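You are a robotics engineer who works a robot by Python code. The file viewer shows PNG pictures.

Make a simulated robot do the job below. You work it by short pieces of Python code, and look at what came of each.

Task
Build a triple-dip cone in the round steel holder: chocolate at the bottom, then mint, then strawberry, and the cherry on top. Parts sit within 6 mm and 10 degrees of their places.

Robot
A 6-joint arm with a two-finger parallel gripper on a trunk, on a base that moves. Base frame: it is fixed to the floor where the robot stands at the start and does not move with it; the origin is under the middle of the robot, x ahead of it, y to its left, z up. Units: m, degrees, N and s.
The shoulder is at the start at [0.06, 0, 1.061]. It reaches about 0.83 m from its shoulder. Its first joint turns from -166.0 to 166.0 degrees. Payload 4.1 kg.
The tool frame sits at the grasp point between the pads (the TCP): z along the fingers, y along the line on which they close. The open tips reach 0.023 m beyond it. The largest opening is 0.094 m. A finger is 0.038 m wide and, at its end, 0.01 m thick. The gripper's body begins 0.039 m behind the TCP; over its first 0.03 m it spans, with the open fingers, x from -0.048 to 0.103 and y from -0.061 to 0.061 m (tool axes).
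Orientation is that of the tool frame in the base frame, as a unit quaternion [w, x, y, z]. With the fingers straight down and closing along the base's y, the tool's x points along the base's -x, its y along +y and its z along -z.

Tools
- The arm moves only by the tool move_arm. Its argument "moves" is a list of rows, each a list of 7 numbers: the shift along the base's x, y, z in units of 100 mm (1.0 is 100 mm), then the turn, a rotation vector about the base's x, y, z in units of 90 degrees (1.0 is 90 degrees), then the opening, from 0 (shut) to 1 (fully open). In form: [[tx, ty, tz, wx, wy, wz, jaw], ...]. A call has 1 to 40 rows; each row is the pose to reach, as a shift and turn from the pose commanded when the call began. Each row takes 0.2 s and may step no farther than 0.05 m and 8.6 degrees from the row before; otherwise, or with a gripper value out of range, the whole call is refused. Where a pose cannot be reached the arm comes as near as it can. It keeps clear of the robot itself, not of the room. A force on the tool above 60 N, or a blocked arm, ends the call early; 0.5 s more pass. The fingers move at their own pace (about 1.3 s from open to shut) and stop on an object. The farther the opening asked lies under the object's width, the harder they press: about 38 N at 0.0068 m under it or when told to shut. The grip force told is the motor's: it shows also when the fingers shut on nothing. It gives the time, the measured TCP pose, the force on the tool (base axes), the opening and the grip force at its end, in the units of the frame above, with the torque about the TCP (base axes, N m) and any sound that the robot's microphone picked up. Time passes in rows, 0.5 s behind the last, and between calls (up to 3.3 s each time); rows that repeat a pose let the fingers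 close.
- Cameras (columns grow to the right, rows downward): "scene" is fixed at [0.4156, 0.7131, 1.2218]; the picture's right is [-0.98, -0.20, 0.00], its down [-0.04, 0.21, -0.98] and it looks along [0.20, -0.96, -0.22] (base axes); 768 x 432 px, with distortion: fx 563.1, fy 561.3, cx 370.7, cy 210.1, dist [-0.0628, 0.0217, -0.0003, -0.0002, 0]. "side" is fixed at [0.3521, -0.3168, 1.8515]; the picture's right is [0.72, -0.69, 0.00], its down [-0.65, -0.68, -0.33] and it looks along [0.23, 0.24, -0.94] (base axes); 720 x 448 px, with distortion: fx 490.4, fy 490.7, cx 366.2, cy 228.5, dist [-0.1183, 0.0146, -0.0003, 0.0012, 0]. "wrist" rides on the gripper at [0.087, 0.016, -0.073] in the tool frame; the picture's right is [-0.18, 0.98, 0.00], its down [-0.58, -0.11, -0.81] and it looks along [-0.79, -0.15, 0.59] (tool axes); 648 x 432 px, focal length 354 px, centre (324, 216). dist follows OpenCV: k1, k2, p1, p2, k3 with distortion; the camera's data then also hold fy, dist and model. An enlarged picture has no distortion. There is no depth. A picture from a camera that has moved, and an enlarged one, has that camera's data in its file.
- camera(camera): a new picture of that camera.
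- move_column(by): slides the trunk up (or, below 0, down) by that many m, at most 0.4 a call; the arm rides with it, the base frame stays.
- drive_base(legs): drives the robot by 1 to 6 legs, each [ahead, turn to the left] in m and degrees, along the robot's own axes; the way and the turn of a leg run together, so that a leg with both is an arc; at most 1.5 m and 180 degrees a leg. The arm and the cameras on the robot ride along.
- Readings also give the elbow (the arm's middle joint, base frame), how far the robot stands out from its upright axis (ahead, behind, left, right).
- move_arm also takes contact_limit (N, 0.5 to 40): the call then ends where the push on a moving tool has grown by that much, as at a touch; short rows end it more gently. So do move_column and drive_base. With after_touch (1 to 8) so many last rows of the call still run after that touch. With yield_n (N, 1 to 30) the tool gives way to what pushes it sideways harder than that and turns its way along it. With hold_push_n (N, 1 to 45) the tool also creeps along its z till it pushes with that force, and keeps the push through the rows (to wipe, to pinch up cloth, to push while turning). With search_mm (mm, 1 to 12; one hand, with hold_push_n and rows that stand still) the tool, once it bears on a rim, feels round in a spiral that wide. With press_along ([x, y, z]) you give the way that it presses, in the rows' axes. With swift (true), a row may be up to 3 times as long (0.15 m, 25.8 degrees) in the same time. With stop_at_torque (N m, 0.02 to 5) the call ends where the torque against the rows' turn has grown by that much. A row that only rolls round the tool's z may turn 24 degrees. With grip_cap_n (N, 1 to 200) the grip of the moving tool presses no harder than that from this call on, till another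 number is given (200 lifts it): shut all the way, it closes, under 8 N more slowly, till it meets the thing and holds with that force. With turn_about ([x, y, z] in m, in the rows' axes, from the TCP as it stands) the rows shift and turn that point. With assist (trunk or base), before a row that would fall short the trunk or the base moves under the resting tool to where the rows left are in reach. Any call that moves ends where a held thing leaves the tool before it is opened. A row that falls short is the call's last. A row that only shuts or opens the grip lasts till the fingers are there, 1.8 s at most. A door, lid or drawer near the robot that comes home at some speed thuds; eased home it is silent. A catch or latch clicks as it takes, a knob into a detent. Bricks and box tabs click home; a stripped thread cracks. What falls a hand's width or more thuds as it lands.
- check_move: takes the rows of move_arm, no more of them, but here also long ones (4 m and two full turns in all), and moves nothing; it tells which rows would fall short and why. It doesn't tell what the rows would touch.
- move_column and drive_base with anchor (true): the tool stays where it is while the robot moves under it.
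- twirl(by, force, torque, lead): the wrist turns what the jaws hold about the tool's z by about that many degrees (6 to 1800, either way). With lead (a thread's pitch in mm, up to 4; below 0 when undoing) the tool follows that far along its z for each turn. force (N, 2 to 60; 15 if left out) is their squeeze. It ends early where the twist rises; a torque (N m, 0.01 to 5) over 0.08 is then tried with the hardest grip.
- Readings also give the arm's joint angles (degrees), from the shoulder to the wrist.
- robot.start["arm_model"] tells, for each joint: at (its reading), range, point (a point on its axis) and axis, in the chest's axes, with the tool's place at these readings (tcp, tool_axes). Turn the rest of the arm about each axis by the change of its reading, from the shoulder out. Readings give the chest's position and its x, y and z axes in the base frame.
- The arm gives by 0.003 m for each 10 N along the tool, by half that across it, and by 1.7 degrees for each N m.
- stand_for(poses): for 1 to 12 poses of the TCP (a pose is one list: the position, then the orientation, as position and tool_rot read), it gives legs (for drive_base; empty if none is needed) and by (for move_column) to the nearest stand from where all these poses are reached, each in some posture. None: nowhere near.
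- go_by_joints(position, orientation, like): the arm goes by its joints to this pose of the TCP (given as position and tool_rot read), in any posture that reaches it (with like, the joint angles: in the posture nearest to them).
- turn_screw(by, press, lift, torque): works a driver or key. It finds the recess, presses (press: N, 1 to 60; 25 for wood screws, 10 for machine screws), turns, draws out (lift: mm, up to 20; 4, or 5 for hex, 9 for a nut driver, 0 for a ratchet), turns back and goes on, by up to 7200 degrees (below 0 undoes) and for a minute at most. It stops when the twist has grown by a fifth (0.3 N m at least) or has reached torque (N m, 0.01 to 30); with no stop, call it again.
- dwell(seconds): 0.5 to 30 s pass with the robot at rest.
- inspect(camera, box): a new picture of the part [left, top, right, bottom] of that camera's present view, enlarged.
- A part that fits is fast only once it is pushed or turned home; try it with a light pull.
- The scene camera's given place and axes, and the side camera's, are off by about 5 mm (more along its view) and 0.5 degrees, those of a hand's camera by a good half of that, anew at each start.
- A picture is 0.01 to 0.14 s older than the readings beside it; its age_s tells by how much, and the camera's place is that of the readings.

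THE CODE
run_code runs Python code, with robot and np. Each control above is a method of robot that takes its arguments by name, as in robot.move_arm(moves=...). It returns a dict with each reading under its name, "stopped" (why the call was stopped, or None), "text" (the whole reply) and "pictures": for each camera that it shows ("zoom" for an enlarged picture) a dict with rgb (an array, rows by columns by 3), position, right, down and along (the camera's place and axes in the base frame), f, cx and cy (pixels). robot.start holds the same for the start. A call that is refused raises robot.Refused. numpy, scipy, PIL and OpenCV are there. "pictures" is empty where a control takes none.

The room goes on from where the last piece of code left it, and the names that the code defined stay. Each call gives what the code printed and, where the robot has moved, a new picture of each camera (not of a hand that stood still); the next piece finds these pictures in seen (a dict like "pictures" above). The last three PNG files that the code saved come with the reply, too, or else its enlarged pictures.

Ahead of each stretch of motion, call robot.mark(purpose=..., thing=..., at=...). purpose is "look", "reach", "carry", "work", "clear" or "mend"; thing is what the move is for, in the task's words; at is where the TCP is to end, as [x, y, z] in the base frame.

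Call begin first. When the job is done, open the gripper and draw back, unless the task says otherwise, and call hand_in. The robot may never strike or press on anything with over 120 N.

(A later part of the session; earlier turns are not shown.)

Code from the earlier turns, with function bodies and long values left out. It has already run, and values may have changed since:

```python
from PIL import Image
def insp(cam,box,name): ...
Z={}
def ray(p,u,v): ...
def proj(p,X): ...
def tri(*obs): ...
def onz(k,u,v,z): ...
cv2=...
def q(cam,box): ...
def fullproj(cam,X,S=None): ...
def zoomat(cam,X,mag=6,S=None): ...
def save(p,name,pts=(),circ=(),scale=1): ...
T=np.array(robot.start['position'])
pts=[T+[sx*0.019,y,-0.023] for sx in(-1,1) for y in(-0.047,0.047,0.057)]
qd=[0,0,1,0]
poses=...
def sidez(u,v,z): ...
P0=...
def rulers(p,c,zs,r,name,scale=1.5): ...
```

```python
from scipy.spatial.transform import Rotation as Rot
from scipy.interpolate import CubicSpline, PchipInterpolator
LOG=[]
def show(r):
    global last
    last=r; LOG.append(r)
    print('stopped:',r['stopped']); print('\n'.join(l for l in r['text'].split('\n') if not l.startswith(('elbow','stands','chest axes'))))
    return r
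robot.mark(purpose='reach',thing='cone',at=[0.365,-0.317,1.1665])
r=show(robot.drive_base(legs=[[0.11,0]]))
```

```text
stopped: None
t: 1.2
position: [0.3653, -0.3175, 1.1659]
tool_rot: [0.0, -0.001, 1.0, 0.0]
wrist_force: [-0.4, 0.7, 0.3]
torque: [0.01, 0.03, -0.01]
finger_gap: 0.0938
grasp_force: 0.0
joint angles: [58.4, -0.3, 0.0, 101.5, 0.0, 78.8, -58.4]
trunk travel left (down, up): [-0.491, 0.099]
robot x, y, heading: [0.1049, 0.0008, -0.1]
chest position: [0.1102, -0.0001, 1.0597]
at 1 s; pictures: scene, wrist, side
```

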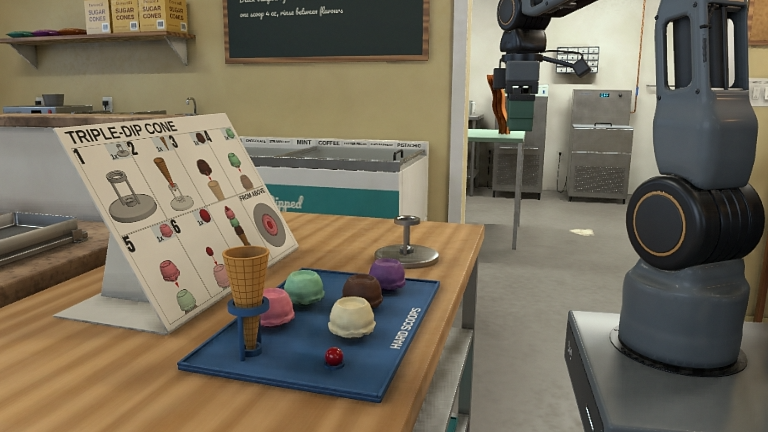

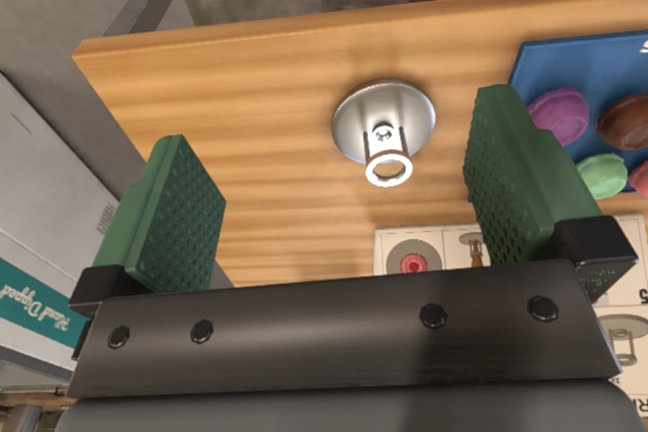

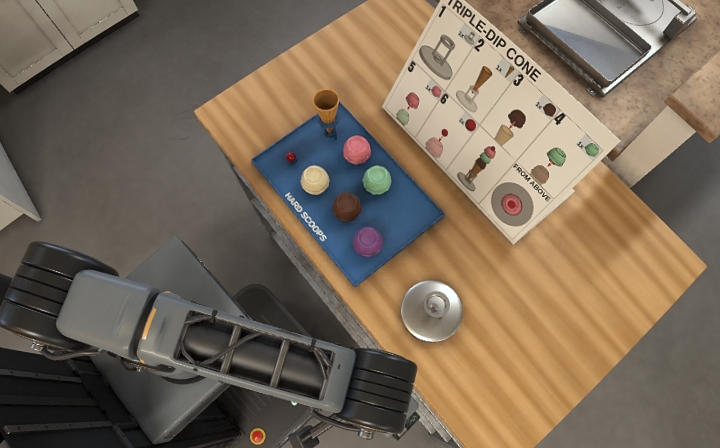

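```python
Z['w_holder1']=zoomat('wrist',[0.558,-0.283,0.95],mag=3.5,S=seen['wrist'])
save(Z['w_holder1'],'a.png',circ=[([0.5587,-0.2821,0.98],0.0235),([0.5587,-0.2821,0.9246],0.013)],scale=1.5)
T=np.array(last['position']); T1=T.copy()
Z['s_fing1']=zoomat('scene',T+[0,0,0.02])
pts=[T+[sx*0.019,y,-0.023] for sx in(-1,1) for y in(-0.047,0.047,0.057)]
print((proj(Z['s_fing1'],pts)+.5)*1.5-.5)
save(Z['s_fing1'],'b.png',pts,scale=1.5)
Z['w_sc1']=q('wrist',[486,70,648,210]);save(Z['w_sc1'],'c.png',circ=[(P0[k],0.018) for k in('purple','mint','choc')],scale=1.5)
def rel(p,jaw=1,yaw=0): return list((np.array(p)-T)*10)+[0,0,yaw/90,jaw]
print(robot.check_move(moves=[rel(p) for p in [[0.683,0.142,1.09],[0.683,0.142,1.025],[0.683,0.142,1.13],[0.558,-0.283,1.13],[0.558,-0.283,1.04],[0.558,-0.283,1.24],[0.687,0.06,1.2],[0.687,0.06,0.935],[0.578,0.15,0.925]]])['text'])
```

```text
[[643.82325143 531.61399386]
 [674.58005266 568.68451467]
 [678.20020866 573.04781199]
 [455.99218229 528.81390911]
 [468.76595852 565.32737781]
 [470.26831258 569.62181329]]
every row is in reach
at 1 s; pictures: scene, wrist, side, a.png, b.png, c.png
```

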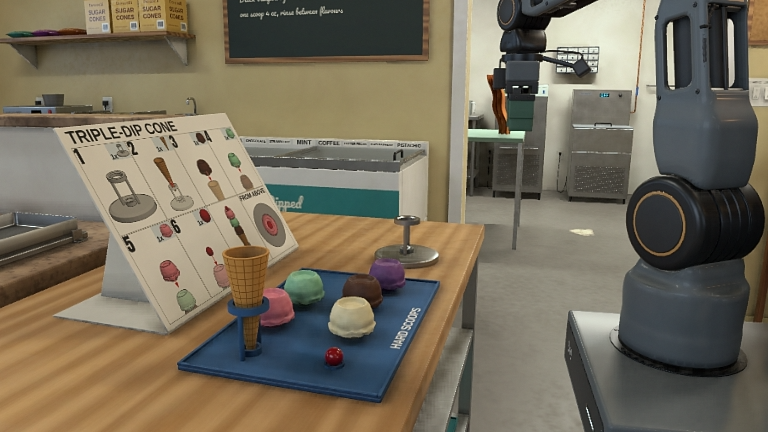

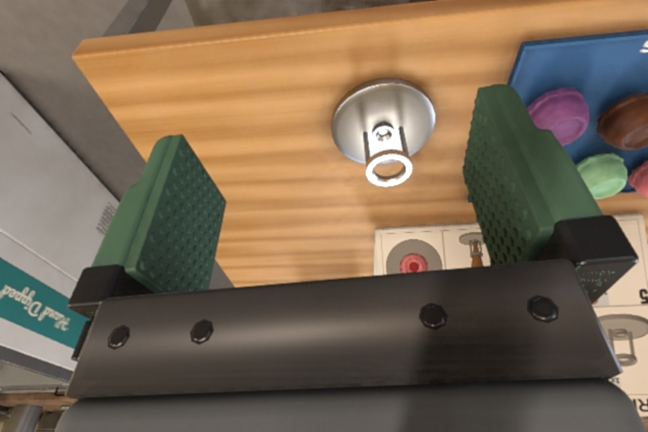

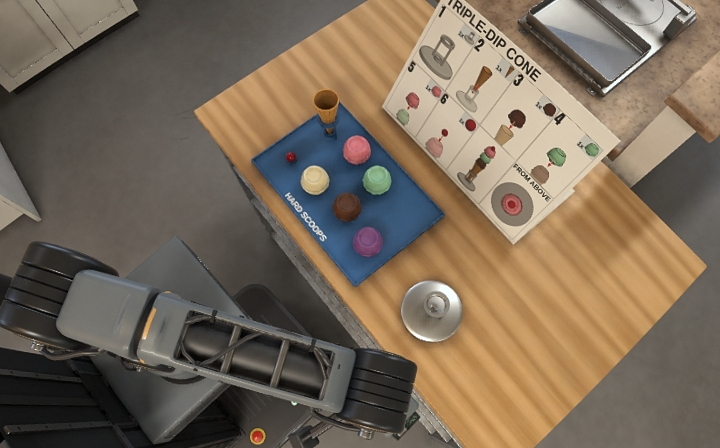

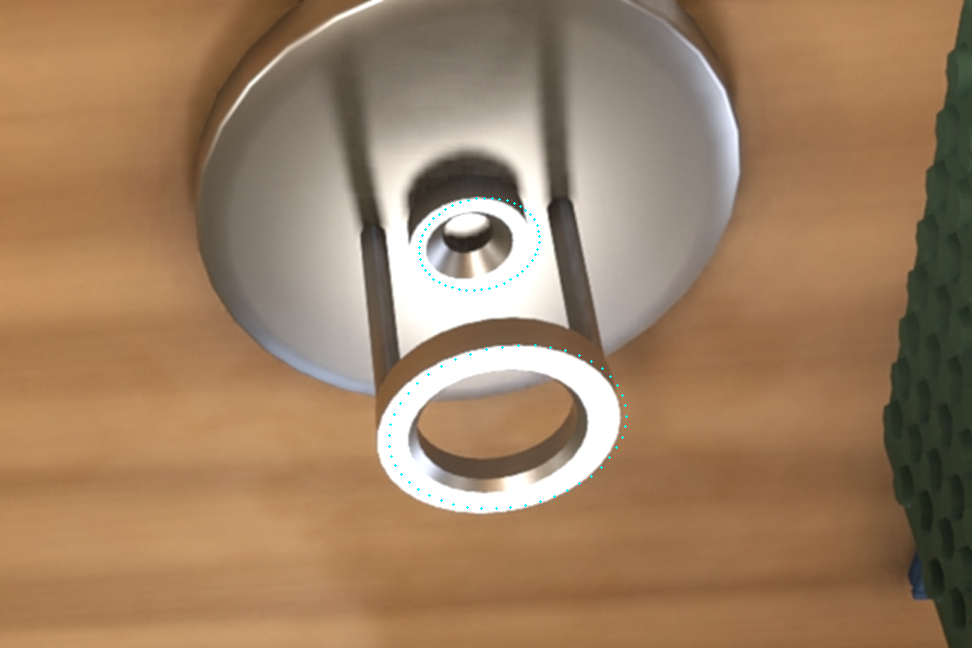

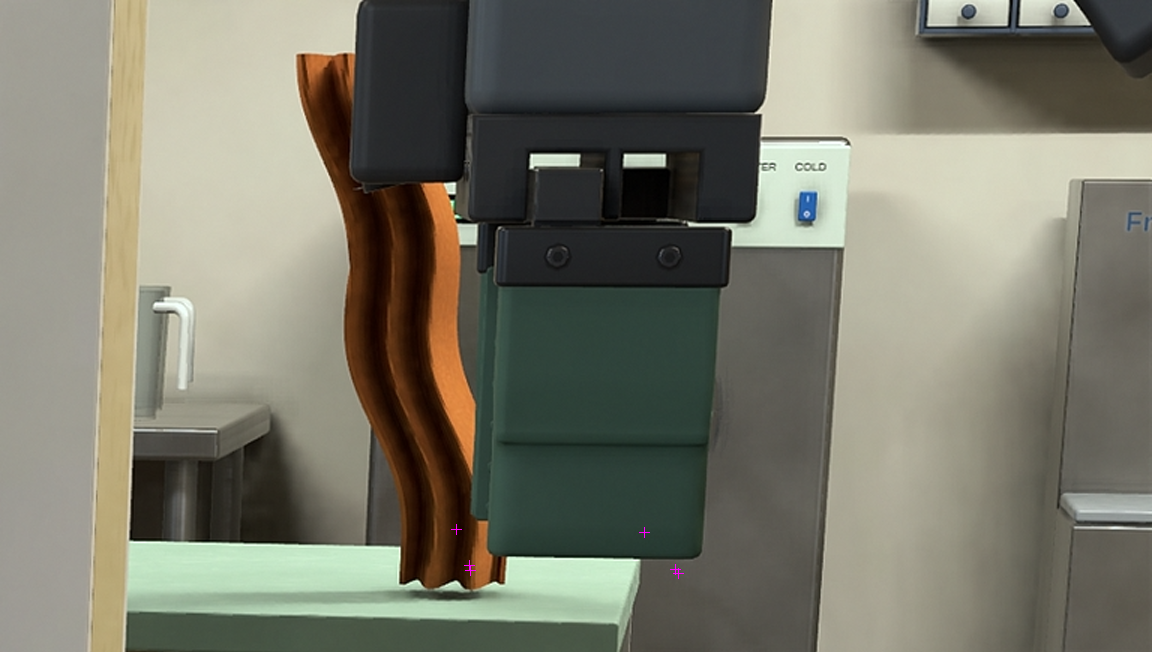

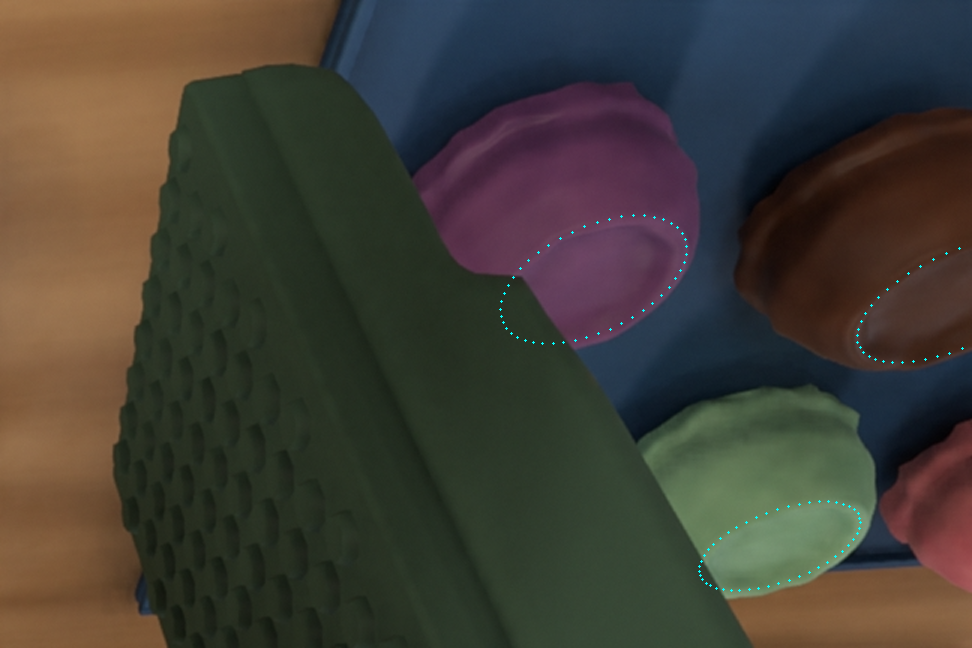

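```python
CMD=dict(p=np.array([0.3653,-0.3175,1.1659]),yaw=0.0,jaw=1.0)
def smooth_path(wps,rad):
    # polyline with rounded corners
    wps=[np.array(w,float) for w in wps]; out=[wps[0]]
    for i in range(1,len(wps)-1):
        a,b,c=wps[i-1],wps[i],wps[i+1]
        ri=rad[i-1] if np.ndim(rad) else rad
        la,lc=np.linalg.norm(b-a),np.linalg.norm(c-b)
        ra=min(ri,la*(1 if i==1 else .5)); rc=min(ri,lc*(1 if i==len(wps)-2 else .5))
        p0=b+(a-b)/la*ra;p2=b+(c-b)/lc*rc
        for t in np.linspace(0,1,20): out.append((1-t)**2*p0+2*t*(1-t)*b+t*t*p2)
    out.append(wps[-1]); out=np.array(out)
    s=np.r_[0,np.cumsum(np.linalg.norm(np.diff(out,axis=0),axis=1))]
    return out,s
def plan(wps,jaw=None,yaw=None,v=0.2,acc=0.3,rad=0.04,jaw_span=(0,1),yaw_span=(0,1),nmin=2):
    P,s=smooth_path([CMD['p']]+list(wps),rad); L=s[-1]
    vv=min(v,np.sqrt(L*acc)) if L>1e-6 else v; ta=vv/acc; Tt=L/vv+ta
    n=max(nmin,int(np.ceil(Tt/0.2))); t=np.arange(1,n+1)/n*Tt
    d=np.where(t<ta,.5*acc*t*t,np.where(t>Tt-ta,L-.5*acc*(Tt-t)**2,.5*acc*ta*ta+vv*(t-ta)))
    pts=np.stack([np.interp(d,s,P[:,i]) for i in range(3)],1)
    fr=d/max(L,1e-9)
    jaw=CMD['jaw'] if jaw is None else jaw; yaw=CMD['yaw'] if yaw is None else yaw
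    J=CMD['jaw']+(jaw-CMD['jaw'])*np.clip((fr-jaw_span[0])/(jaw_span[1]-jaw_span[0]),0,1)
    Y=CMD['yaw']+(yaw-CMD['yaw'])*np.clip((fr-yaw_span[0])/(yaw_span[1]-yaw_span[0]),0,1)
    return [(p,y,j) for p,y,j in zip(pts,Y,J)]
def run(seq,**kw):
    rows=[[float(x) for x in (p-CMD['p'])*10]+[0,0,float((y-CMD['yaw'])/90),float(j)] for p,y,j in seq]
    r=robot.move_arm(moves=rows,**kw)
    CMD['p']=np.array(seq[-1][0],float);CMD['yaw']=seq[-1][1];CMD['jaw']=seq[-1][2]
    if r['stopped']: CMD['p']=np.array(r['position'],float)
    show(r); print('cmd',CMD['p'].round(4),'err mm',((np.array(r['position'])-CMD['p'])*1000).round(1),'rows',len(rows))
    return r
def go(wps,kw={},**k): return run(plan(wps,**k),**kw)
robot.mark(purpose='reach',thing='cone',at=[0.683,0.142,1.075])
r=go([[0.66,0.11,1.125],[0.683,0.142,1.075]],jaw=0.8,rad=0.08,v=0.22)
```

```text
stopped: None
t: 5.3
position: [0.6841, 0.145, 1.0742]
tool_rot: [-0.002, 0.002, 1.0, 0.0]
wrist_force: [-0.8, 1.0, -0.4]
torque: [-0.03, -0.02, 0.0]
finger_gap: 0.0757
grasp_force: 0.1
joint angles: [-15.7, 32.7, 0.0, 72.1, -0.1, 75.4, 16.0]
joints allow a turn about the tool's z of: [150.0, -180.0]
trunk travel left (down, up): [-0.491, 0.099]
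robot x, y, heading: [0.1047, 0.0008, -0.1]
chest position: [0.1106, -0.0, 1.0597]
cmd [0.683 0.142 1.075] err mm [ 1.1  3.  -0.8] rows 17
at 5 s; pictures: scene, wrist, side
```

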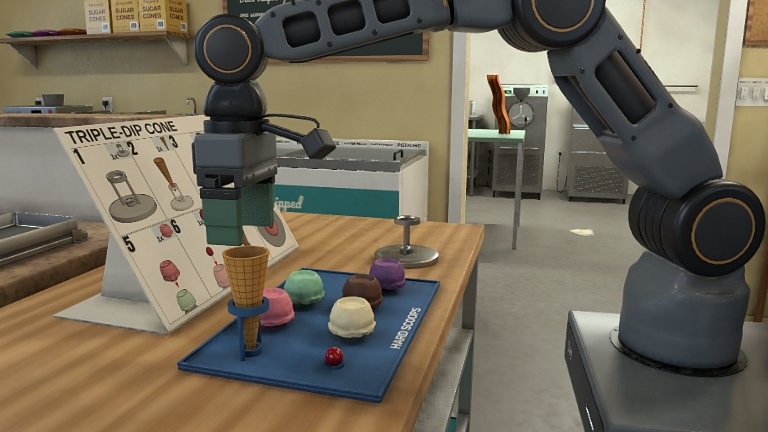

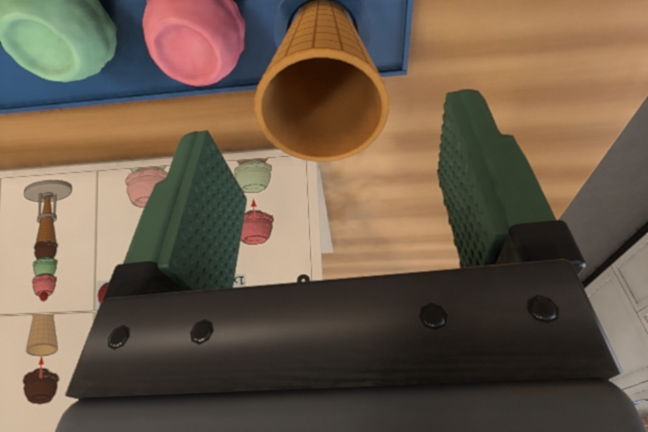

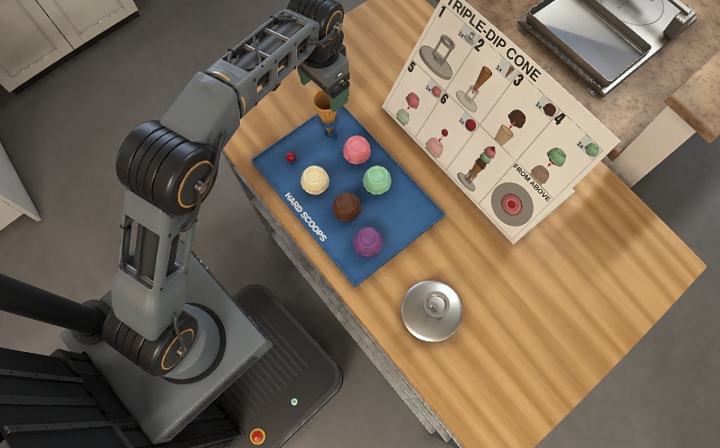

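```python
def toolR(r):
    w,x,y,z=r['tool_rot']; return Rot.from_quat([x,y,z,w]).as_matrix()
def fingpts(r):
    T=np.array(r['position']);R=toolR(r);g=r['finger_gap']/2
    return [T+R@np.array([sx*0.019,y,0.023]) for sx in(-1,1) for y in(-g-0.01,-g,g,g+0.01)]
R2=last; print(robot.camera(camera='wrist')['text'])
Z['w2']=robot.camera(camera='wrist')['pictures']['wrist']
save(Z['w2'],'a.png',fingpts(last),circ=[([0.683,0.142,1.032],0.0263),([0.688,0.061,0.952],0.018),([0.670,-0.019,0.952],0.018)],scale=2)
Z['s2']=zoomat('scene',[0.683,0.145,1.06],mag=5);save(Z['s2'],'b.png',fingpts(last),circ=[([0.683,0.142,1.032],0.0263)],scale=1.5)
Z['t2']=zoomat('side',[0.683,0.145,1.06],mag=6);save(Z['t2'],'c.png',fingpts(last),circ=[([0.683,0.142,1.032],0.0263)],scale=1.5)
```

```text
taken
at 5 s; pictures: a.png, b.png, c.png
```

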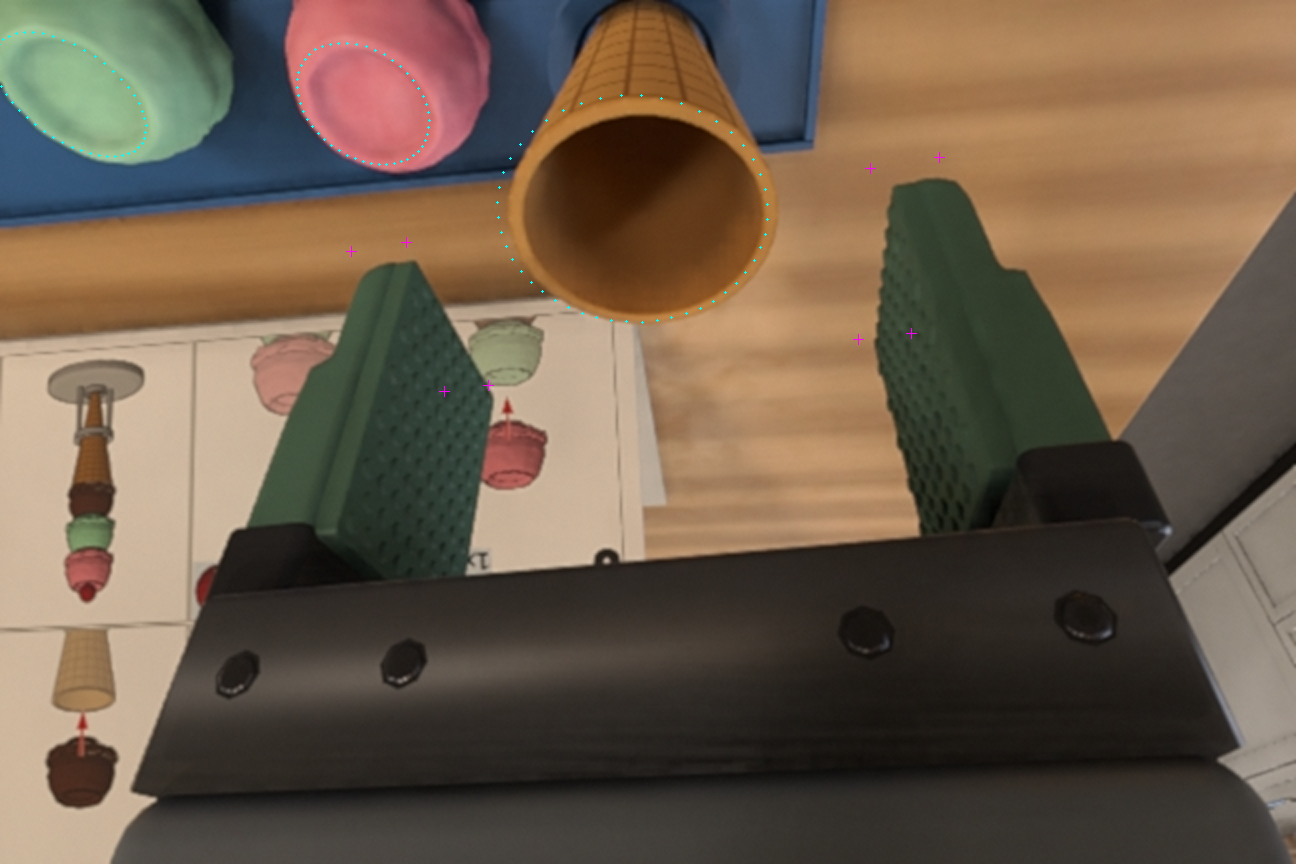

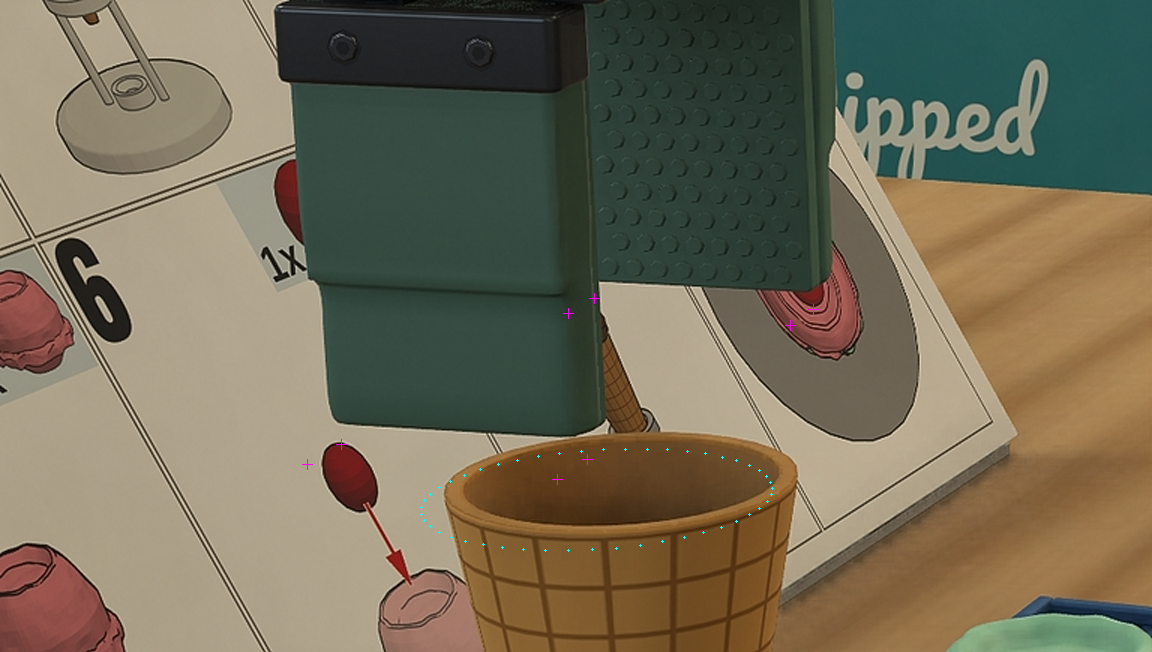

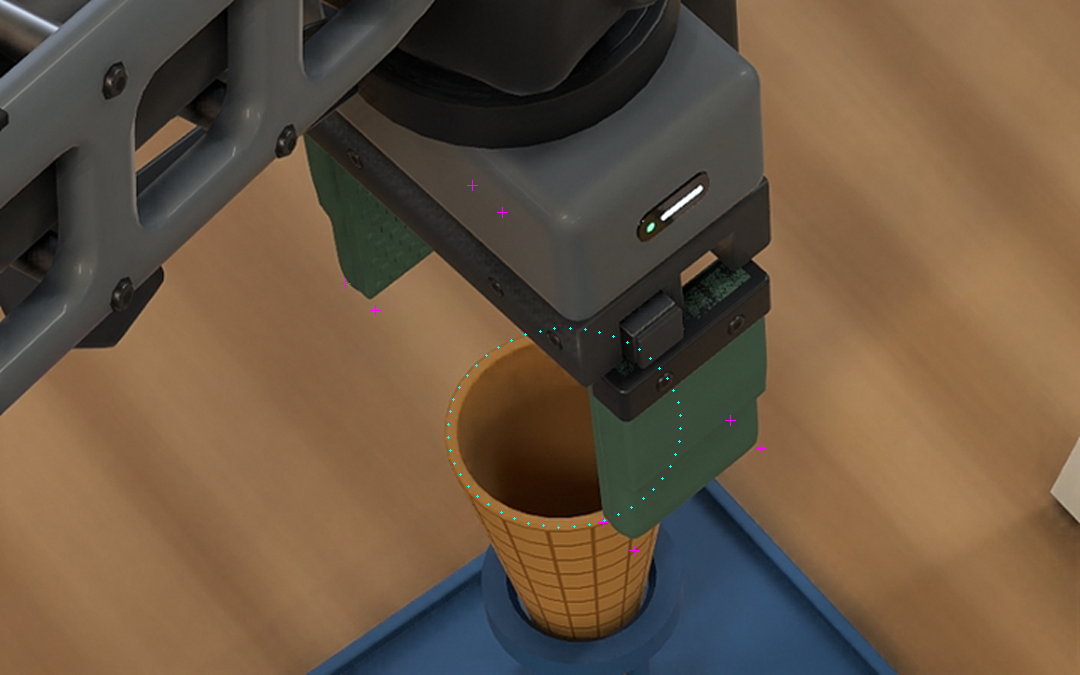

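```python
from scipy.optimize import least_squares
from scipy.ndimage import map_coordinates, gaussian_filter
def fitcirc(p,c,r,win=(8,4,3),angs=None,fixr=False,sig=1.0):
    im=np.asarray(p['rgb']).astype(float); im=np.stack([gaussian_filter(im[...,i],sig) for i in range(3)],-1)
    c=np.array(c,float); a=np.radians(np.arange(0,360,3) if angs is None else np.array(angs))
    U=np.stack([np.cos(a),np.sin(a),0*a],1)
    for w in win:
        P=proj(p,c+r*U); Tn=proj(p,c+r*np.stack([np.cos(a+.01),np.sin(a+.01),0*a],1))-P
        N=np.stack([Tn[:,1],-Tn[:,0]],1);N/=np.linalg.norm(N,axis=1)[:,None]
        s=np.arange(-w,w+.01,.25); Q=P[:,None]+N[:,None]*s[None,:,None]
        V=np.stack([map_coordinates(im[...,i],[Q[...,1],Q[...,0]],order=1,mode='nearest') for i in range(3)],-1)
        G=np.linalg.norm(np.gradient(V,axis=1),axis=2); k=G.argmax(1); g=G.max(1)
        E=Q[np.arange(len(a)),k]; ok=(k>0)&(k<len(s)-1)&(P[:,0]>2)&(P[:,1]>2)&(P[:,0]<im.shape[1]-3)&(P[:,1]<im.shape[0]-3)
        def res(x):
            return (((proj(p,np.array([x[0],x[1],c[2]])+(r if fixr else x[2])*U)-E)*N).sum(1))[ok]
        o=least_squares(res,[c[0],c[1],r],loss='cauchy',f_scale=0.7,x_scale=1e-3)
        c[:2]=o.x[:2]; r=r if fixr else o.x[2]
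    return c,r,float(np.median(np.abs(o.fun))),int(ok.sum())
def crop(p,c,r,size=300):
    uv=proj(p,c); R=np.abs(proj(p,np.array(c)+[r,0,0])-uv).max(); R=max(R,np.abs(proj(p,np.array(c)+[0,r,0])-uv).max())*1.5
    sc=size/(2*R); M=np.array([[sc,0,size/2-sc*uv[0]],[0,sc,size/2-sc*uv[1]]])
    im=cv2.warpAffine(np.asarray(p['rgb']).astype('uint8'),M,(size,size),flags=cv2.INTER_CUBIC)
    a=np.linspace(0,2*np.pi,40,endpoint=False)
    for u,v in proj(p,np.array(c)+r*np.stack([np.cos(a),np.sin(a),0*a],1))@M[:,:2].T+M[:,2]: cv2.circle(im,(int(round(u)),int(round(v))),1,(0,255,255),-1)
    return im
def sheet(ims,name,n=4):
    while len(ims)%n: ims=ims+[np.zeros_like(ims[0])]
    Image.fromarray(np.vstack([np.hstack(ims[i:i+n]) for i in range(0,len(ims),n)])).save(name)
OBS={}
jobs=[('cone','s_conetop',[0.6801,0.1401,1.0341],0.0234),('cone','t_cone',P0['cone'],0.0234),('cone','w2',[0.683,0.1432,1.032],0.023),
('ring','s_holder',onz('s_holder',371.5,111,0.98),0.0235),('ring','t_holder',onz('t_holder',384,185,0.98),0.024),('ring','w_holder',[0.5587,-0.2821,0.98],0.024),('ring','w_holder1',[0.5587,-0.2835,0.98],0.024),
('low','t_holder',onz('t_holder',361,212,0.9246),0.0093),('low','w_holder',[0.5589,-0.2825,0.9246],0.009),('low','w_holder1',[0.5587,-0.2845,0.9246],0.009),('low','s_holder',onz('s_holder',369,286,0.9246),0.009)]
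ims=[]
for n,k,c,r in jobs:
    c,r,e,m=fitcirc(Z[k],c,r,win=(5,3,2)); print(n,k,c.round(4),round(r,4),round(e,2),m); OBS[n,k]=proj(Z[k],c); ims.append(crop(Z[k],c,r))
sheet(ims,'a.png')
```

```text
cone s_conetop [0.6803 0.1388 1.0341] 0.0237 0.29 116
cone t_cone [0.6814 0.141  1.0341] 0.0236 0.01 120
cone w2 [0.6839 0.1439 1.032 ] 0.0235 0.23 120
ring s_holder [ 0.5541 -0.2852  0.98  ] 0.0238 0.25 114
ring t_holder [ 0.5571 -0.2857  0.98  ] 0.0239 0.24 120
ring w_holder [ 0.56   -0.2825  0.98  ] 0.0241 0.02 120
ring w_holder1 [ 0.559  -0.2839  0.98  ] 0.0241 0.22 120
low t_holder [ 0.5571 -0.2857  0.9246] 0.0094 0.28 102
low w_holder [ 0.5592 -0.2826  0.9246] 0.0094 0.23 120
low w_holder1 [ 0.5585 -0.2842  0.9246] 0.0093 0.23 117
low s_holder [ 0.5537 -0.2832  0.9246] 0.0095 0.27 102
at 5 s; pictures: a.png
```

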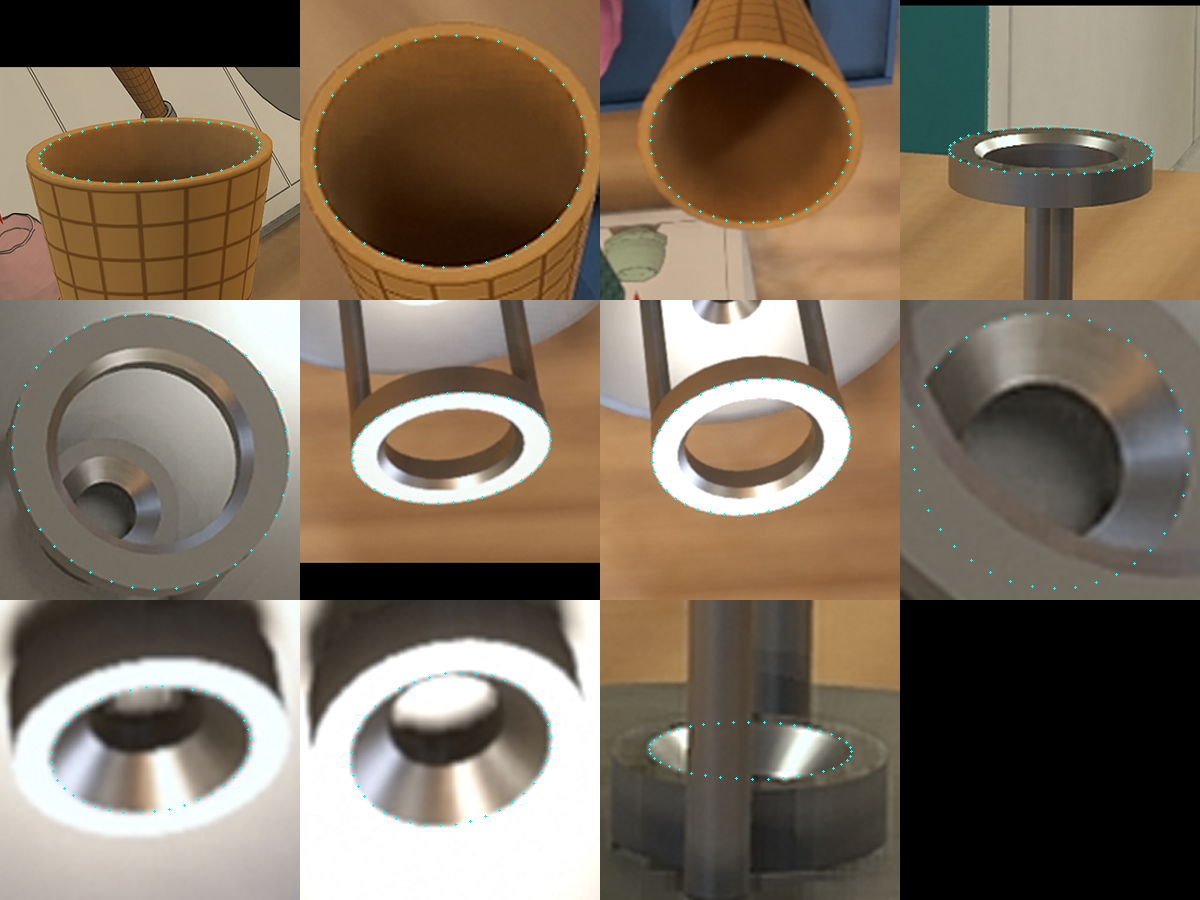

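```python
CAM=lambda k:{'s':'scene','t':'side','w':'wrist'}[k[0]]
POSE={'w_holder':robot.start,'w_holder1':LOG[0],'w_sc1':LOG[0],'w2':R2,'s_fing0':robot.start,'s_fing1':LOG[0],'s2':R2,'t2':R2}
un=lambda u,v,s=1.5:(np.array([u,v])+.5)/s-.5
for n,k,uv in [('mint','s_mint',un(362,169)),('choc','s_mint',un(885,206)),('van','s_van',un(580,134)),('cherry','s_cherry',un(584.5,327)),('cherry','t_cone',(181,365.5)),
  ('mint','t_scoops',(465,162)),('choc','t_scoops',(366,247)),('van','t_scoops',(260,162)),('straw','t_cone',(488,305)),('straw','s_cone',(455,179))]:
    OBS[n,k]=np.array(uv,float)
ims=[]
for n,k,c in [('mint','w2',[0.670,-0.019,0.952]),('straw','w2',[0.688,0.061,0.952])]:
    OBS[n,k]=proj(Z[k],c)
for (n,k),uv in OBS.items():
    if n in('mint','choc','van','straw'):
        ims.append(crop(Z[k],onz(k,*uv,0.953),0.018))
sheet(ims,'a.png')
# tool features: (picture, name, sign x, sign y, pixel)
TF=[('s_fing0','fs',-1,1,un(594,259)),('s_fing0','fs',1,1,un(709,260)),('s_fing1','fs',-1,1,un(557,255)),('s_fing1','fs',1,1,un(669,256)),
('s2','fs',-1,1,un(343,47)),('s2','fs',1,1,un(479,52)),('t2','fs',1,-1,un(665,383)),('t2','fs',-1,-1,un(736,324)),
('w2','b2',1,-1,un(237,674,2)),('w2','b1',1,-1,un(403,663,2)),('w2','b1',1,1,un(866,632,2)),('w2','b2',1,1,un(1085,616,2)),
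('t2','b2',1,-1,un(555,339)),('t2','b1',1,-1,un(497,286)),('t2','b1',1,1,un(356,159))]
def corr(k,x,pose=None):
    p=dict(Z[k]) if isinstance(k,str) else dict(k[1]); kk=k if isinstance(k,str) else k[0]
    i={'s':0,'t':6,'w':12}[kk[0]]; B=np.stack([p['right'],p['down'],p['along']],1)
    Bn=B@Rot.from_rotvec(x[i+3:i+6]).as_matrix()
    p['position']=np.array(p['position'])+B@x[i:i+3]; p['right'],p['down'],p['along']=Bn.T
    return p
def solve(verbose=True):
    global XC,PT,TFP
    names=sorted({n for n,k in OBS}); init={**P0,'ring':P0['holder'],'low':[0.556,-0.285,0.9246]}; init.update(globals().get('PT',{}))
    x0=np.r_[np.zeros(18),[0.0105,0.018,-0.03],[0.025,0.025,0.048,-0.047],np.concatenate([init[n] for n in names])]
    def res(x,lab=None):
        out=[]; pt={n:x[25+3*i:28+3*i] for i,n in enumerate(names)}
        def add(k,X,uv,s,l):
            p=corr(k,x); d=(X-p['position'])@p['along']; e=(proj(p,X)-uv)*d/p['f']; out.extend(e/s)
            if lab is not None: lab.append((l,k,(e*1000).round(1)))
        for (n,k),uv in OBS.items(): add(k,pt[n],uv,0.0003 if n in('cone','ring','low','cherry','cone2') and k[0]!='w' else 0.0006,n)
        for k,n,sx,sy,uv in TF:
            r=POSE[k]; g=r['finger_gap']/2
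            t={'fs':[sx*x[18],sy*(g+x[19]),x[20]],'b1':[x[21],sy*x[22],x[24]],'b2':[x[21],sy*x[23],x[24]]}[n]
            add(k,np.array(r['position'])+toolR(r)@np.array(t),uv,0.0003 if k[0]=='w' else 0.0006,n)
        pr=np.r_[[.003,.003,.006],[.006]*3,[.003,.003,.006],[.006]*3,[.002,.002,.003],[.0035]*3]
        out.extend(x[:18]/pr); out.extend((pt['ring'][:2]-pt['low'][:2])/0.0002)
        zs=[pt[n][2] for n in('mint','choc','van','straw')]; out.extend((np.array(zs)-np.mean(zs))/0.0004)
        return np.array(out)
    o=least_squares(res,x0,x_scale=1e-3,loss='soft_l1'); lab=[];res(o.x,lab)
    sd=np.sqrt(np.diag(np.linalg.inv(o.jac.T@o.jac)))
    XC=o.x[:18];TFP=o.x[18:25];PT={n:o.x[25+3*i:28+3*i] for i,n in enumerate(names)}
    if verbose:
        for l in lab: print(*l)
    print('cams',(XC*1000).round(1).reshape(3,6),'tool',TFP.round(4))
    for i,n in enumerate(names): print(n,PT[n].round(4),(sd[25+3*i:28+3*i]*1000).round(1))
solve()
```

```text
cone s_conetop [0.2 0.1]
cone t_cone [ 0.1 -0.3]
cone w2 [-0.2 -0.1]
ring s_holder [0.1 0. ]
ring t_holder [ 0.  -0.1]
ring w_holder [-0.6  0. ]
ring w_holder1 [ 0.6 -0. ]
low t_holder [ 0. -0.]
low w_holder [-0.6 -0.1]
low w_holder1 [ 0.7 -0.1]
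low s_holder [-0.1 -0. ]
mint s_mint [ 0.1 -0. ]
choc s_mint [-0.6  0.1]
van s_van [0.2 0. ]
cherry s_cherry [-0. -0.]
cherry t_cone [-0.  0.]
mint t_scoops [-0.2  0.1]
choc t_scoops [-0.2  0.5]
van t_scoops [ 0.1 -0.2]
straw t_cone [-0.3  1.4]
straw s_cone [-1.1 -0.7]
mint w2 [-0.   0.3]
straw w2 [ 0.1 -0. ]
fs s_fing0 [-0.  -0.3]
fs s_fing0 [ 0.2 -0.3]
fs s_fing1 [-0.   0.3]
fs s_fing1 [-0.1  0.2]
fs s2 [-0.   0.1]
fs s2 [-0.1  0.1]
fs t2 [-0.1 -0.3]
fs t2 [0.1 0.1]
b2 w2 [ 0.  -0.1]
b1 w2 [-0.1 -0. ]
b1 w2 [-0.  0.]
b2 w2 [0.  0.1]
b2 t2 [-0.1  0.1]
b1 t2 [-0.   0.1]
b1 t2 [0.3 0. ]
cams [[-3.1  3.4 -1.5  4.7 -0.3 -2.8]
 [ 1.6 -1.  -1.6 -0.9 -1.   0.6]
 [-2.3  0.9 -0.   2.2 -1.8  1.5]] tool [ 0.01    0.016  -0.0373  0.0255  0.0215  0.039  -0.0515]
cherry [0.5775 0.1497 0.919 ] [0.6 0.6 2.3]
choc [ 0.5835 -0.0203  0.9535] [0.8 1.  2.3]
cone [0.6827 0.1415 1.0338] [0.6 0.5 2.3]
low [ 0.5574 -0.2863  0.9253] [0.8 1.2 2.5]
mint [ 0.6691 -0.0208  0.9533] [0.7 0.8 2.3]
ring [ 0.5574 -0.2863  0.9813] [0.8 1.1 2.5]
straw [0.687  0.0591 0.9533] [0.8 0.8 2.3]
van [0.5756 0.0695 0.9534] [0.7 0.8 2.3]
at 5 s; pictures: a.png
```

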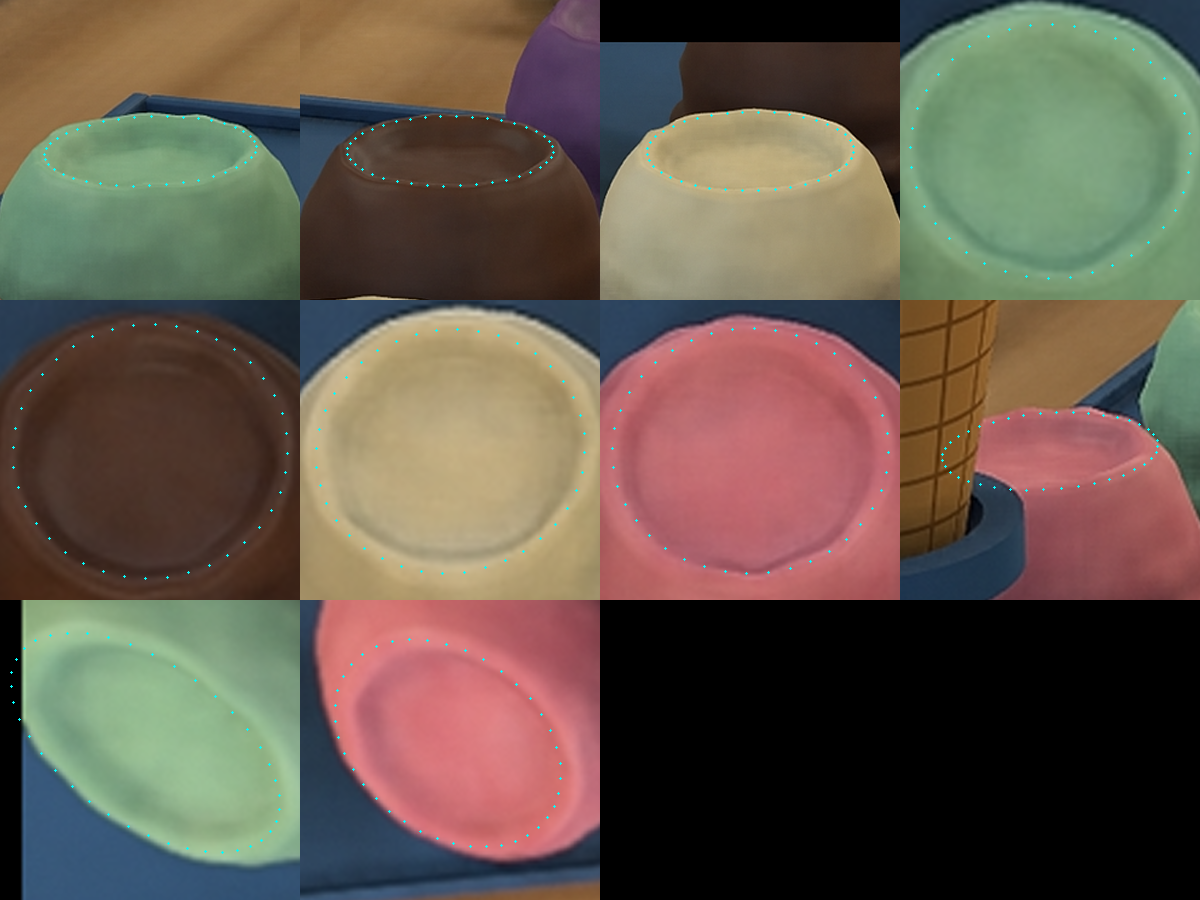

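```python
def off(): return np.array(last['position'])-CMD['p']
def hold(jaw,n=1,**kw): return run([(CMD['p'].copy(),CMD['yaw'],jaw)]*n,**kw)
tgt=np.array([0.6827,0.1415,1.026])
robot.mark(purpose='reach',thing='cone',at=tgt.tolist())
r=go([tgt-off()],jaw=0.68,v=0.08,acc=0.2,jaw_span=(0.3,1))
e=np.array(r['position'])-tgt; print('miss',e*1000)
if np.abs(e[:2]).max()<0.002:
    r=hold(0.0,1,grip_cap_n=8)
```

```text
stopped: None
t: 7.3
position: [0.6809, 0.1399, 1.0266]
tool_rot: [-0.002, 0.002, 1.0, 0.0]
wrist_force: [-0.8, -0.3, 0.1]
torque: [-0.01, 0.01, 0.02]
finger_gap: 0.0681
grasp_force: 0.0
joint angles: [-15.3, 34.2, 0.0, 78.1, -0.1, 67.9, 15.5]
joints allow a turn about the tool's z of: [150.0, -180.0]
trunk travel left (down, up): [-0.491, 0.099]
robot x, y, heading: [0.1047, 0.0008, -0.1]
chest position: [0.1106, -0.0, 1.0597]
cmd [0.6816 0.1385 1.0268] err mm [-0.7  1.4 -0.2] rows 6
miss [-1.8 -1.6  0.6]
stopped: None
t: 8.5
position: [0.6805, 0.1402, 1.0265]
tool_rot: [0.002, 0.002, 1.0, -0.001]
wrist_force: [0.5, 0.5, 0.7]
mean force: [-0.2, -0.19, 0.0]
torque: [0.02, -0.04, 0.04]
finger_gap: 0.0523
grasp_force: 8.4
joint angles: [-15.3, 34.0, 0.0, 78.6, -0.1, 67.3, 15.6]
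joints allow a turn about the tool's z of: [150.0, -180.0]
trunk travel left (down, up): [-0.491, 0.099]
robot x, y, heading: [0.1047, 0.0008, -0.1]
chest position: [0.1105, -0.0, 1.0597]
cmd [0.6816 0.1385 1.0268] err mm [-1.1  1.7 -0.3] rows 1
at 9 s; pictures: scene, wrist, side
```

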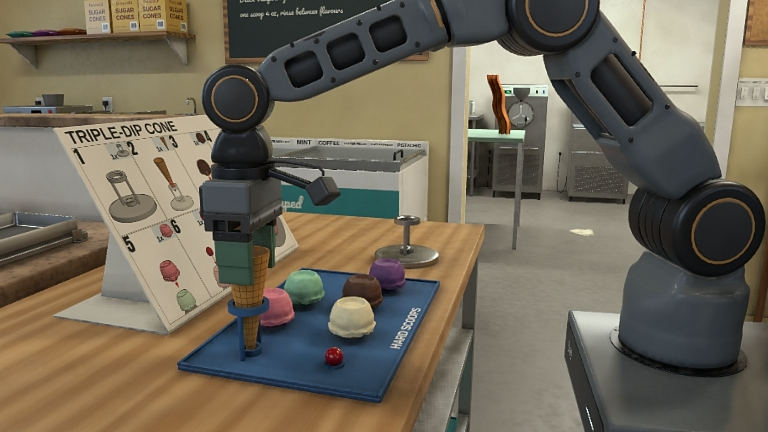

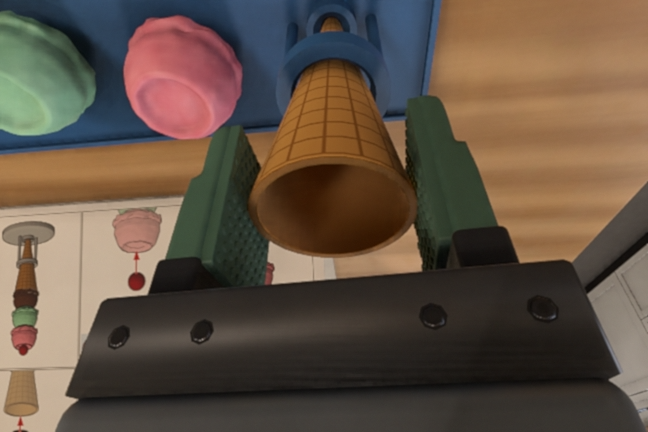

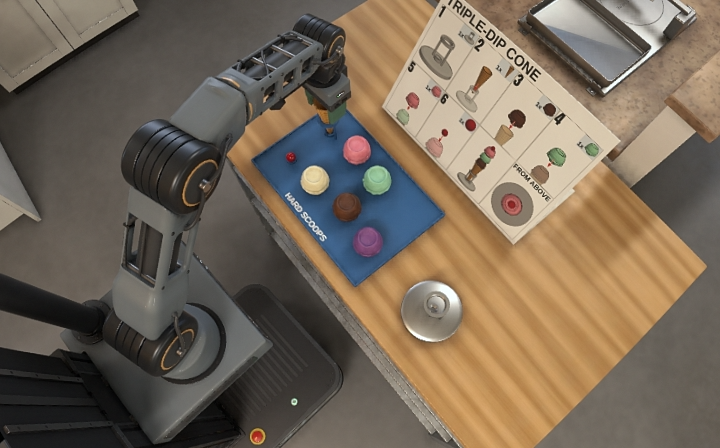

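```python
Z['w3']=seen['wrist'];POSE['w3']=last
H=PT['ring'].copy()
robot.mark(purpose='carry',thing='cone',at=[H[0],H[1],1.115])
c=CMD['p'].copy()
r=go([[c[0],c[1],1.14],[H[0],H[1],1.135],[H[0],H[1],1.115]],v=0.18,acc=0.25,rad=[0.03,0.03])
```

```text
stopped: None
t: 12.8
position: [0.5578, -0.2856, 1.1153]
tool_rot: [-0.002, 0.001, 1.0, -0.002]
wrist_force: [0.1, -0.9, 0.5]
torque: [0.01, -0.02, 0.02]
finger_gap: 0.0523
grasp_force: 8.1
joint angles: [36.4, 21.1, 0.0, 82.8, -0.2, 76.1, -36.2]
joints allow a turn about the tool's z of: [200.0, -130.0]
trunk travel left (down, up): [-0.491, 0.099]
robot x, y, heading: [0.1047, 0.0008, -0.1]
chest position: [0.1106, -0.0001, 1.0597]
cmd [ 0.5574 -0.2863  1.115 ] err mm [0.4 0.7 0.3] rows 20
at 13 s; pictures: scene, wrist, side
```

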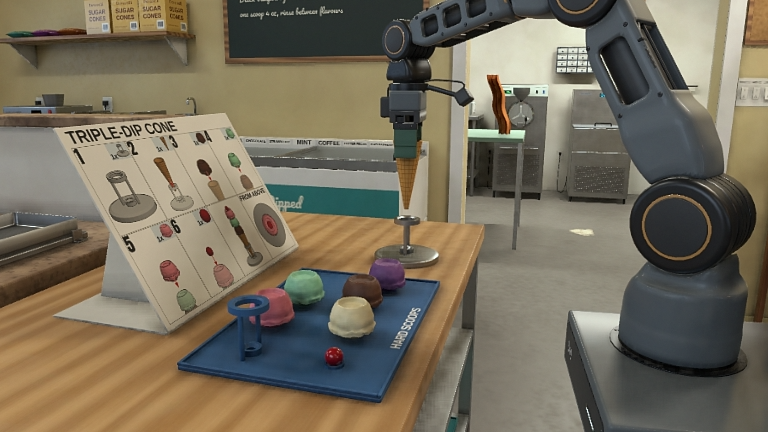

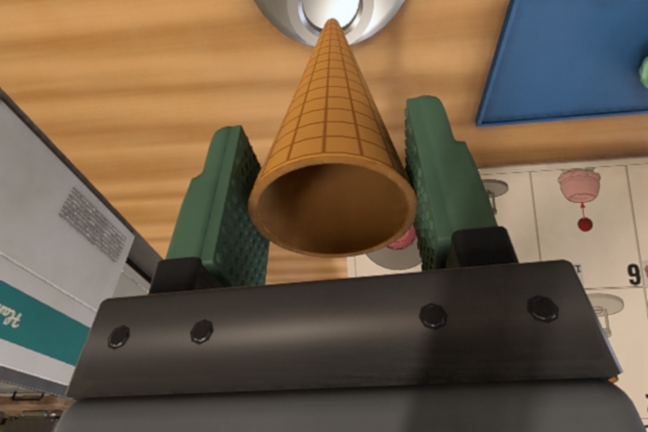

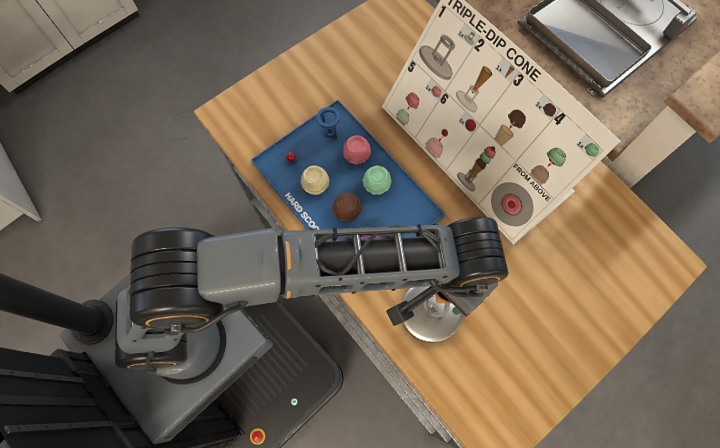

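```python
R4=last
def cz(k): return corr(k,XC)
Z['s4']=zoomat('scene',[H[0],H[1],1.0],mag=6);POSE['s4']=last
Z['w4']=q('wrist',[250,0,412,108]);POSE['w4']=last
T=np.array(last['position'])
save(cz('s4'),'a.png',[[H[0],H[1],z] for z in(1.0,1.02,1.04)],circ=[(H,0.024)],scale=1.5)
save(cz('w4'),'b.png',[[H[0],H[1],z] for z in(1.0,1.02,1.04)],circ=[(H,0.024)],scale=1.5)
Z['s4b']=zoomat('scene',T+[0,0,0.0],mag=6);POSE['s4b']=last
def screws(r,sy=1):
    return [np.array(r['position'])+toolR(r)@np.array([sx*TFP[0],sy*(r['finger_gap']/2+TFP[1]),TFP[2]]) for sx in(-1,1)]
save(cz('s4b'),'c.png',screws(last),scale=1.5)
```

```text
at 13 s; pictures: a.png, b.png, c.png
```

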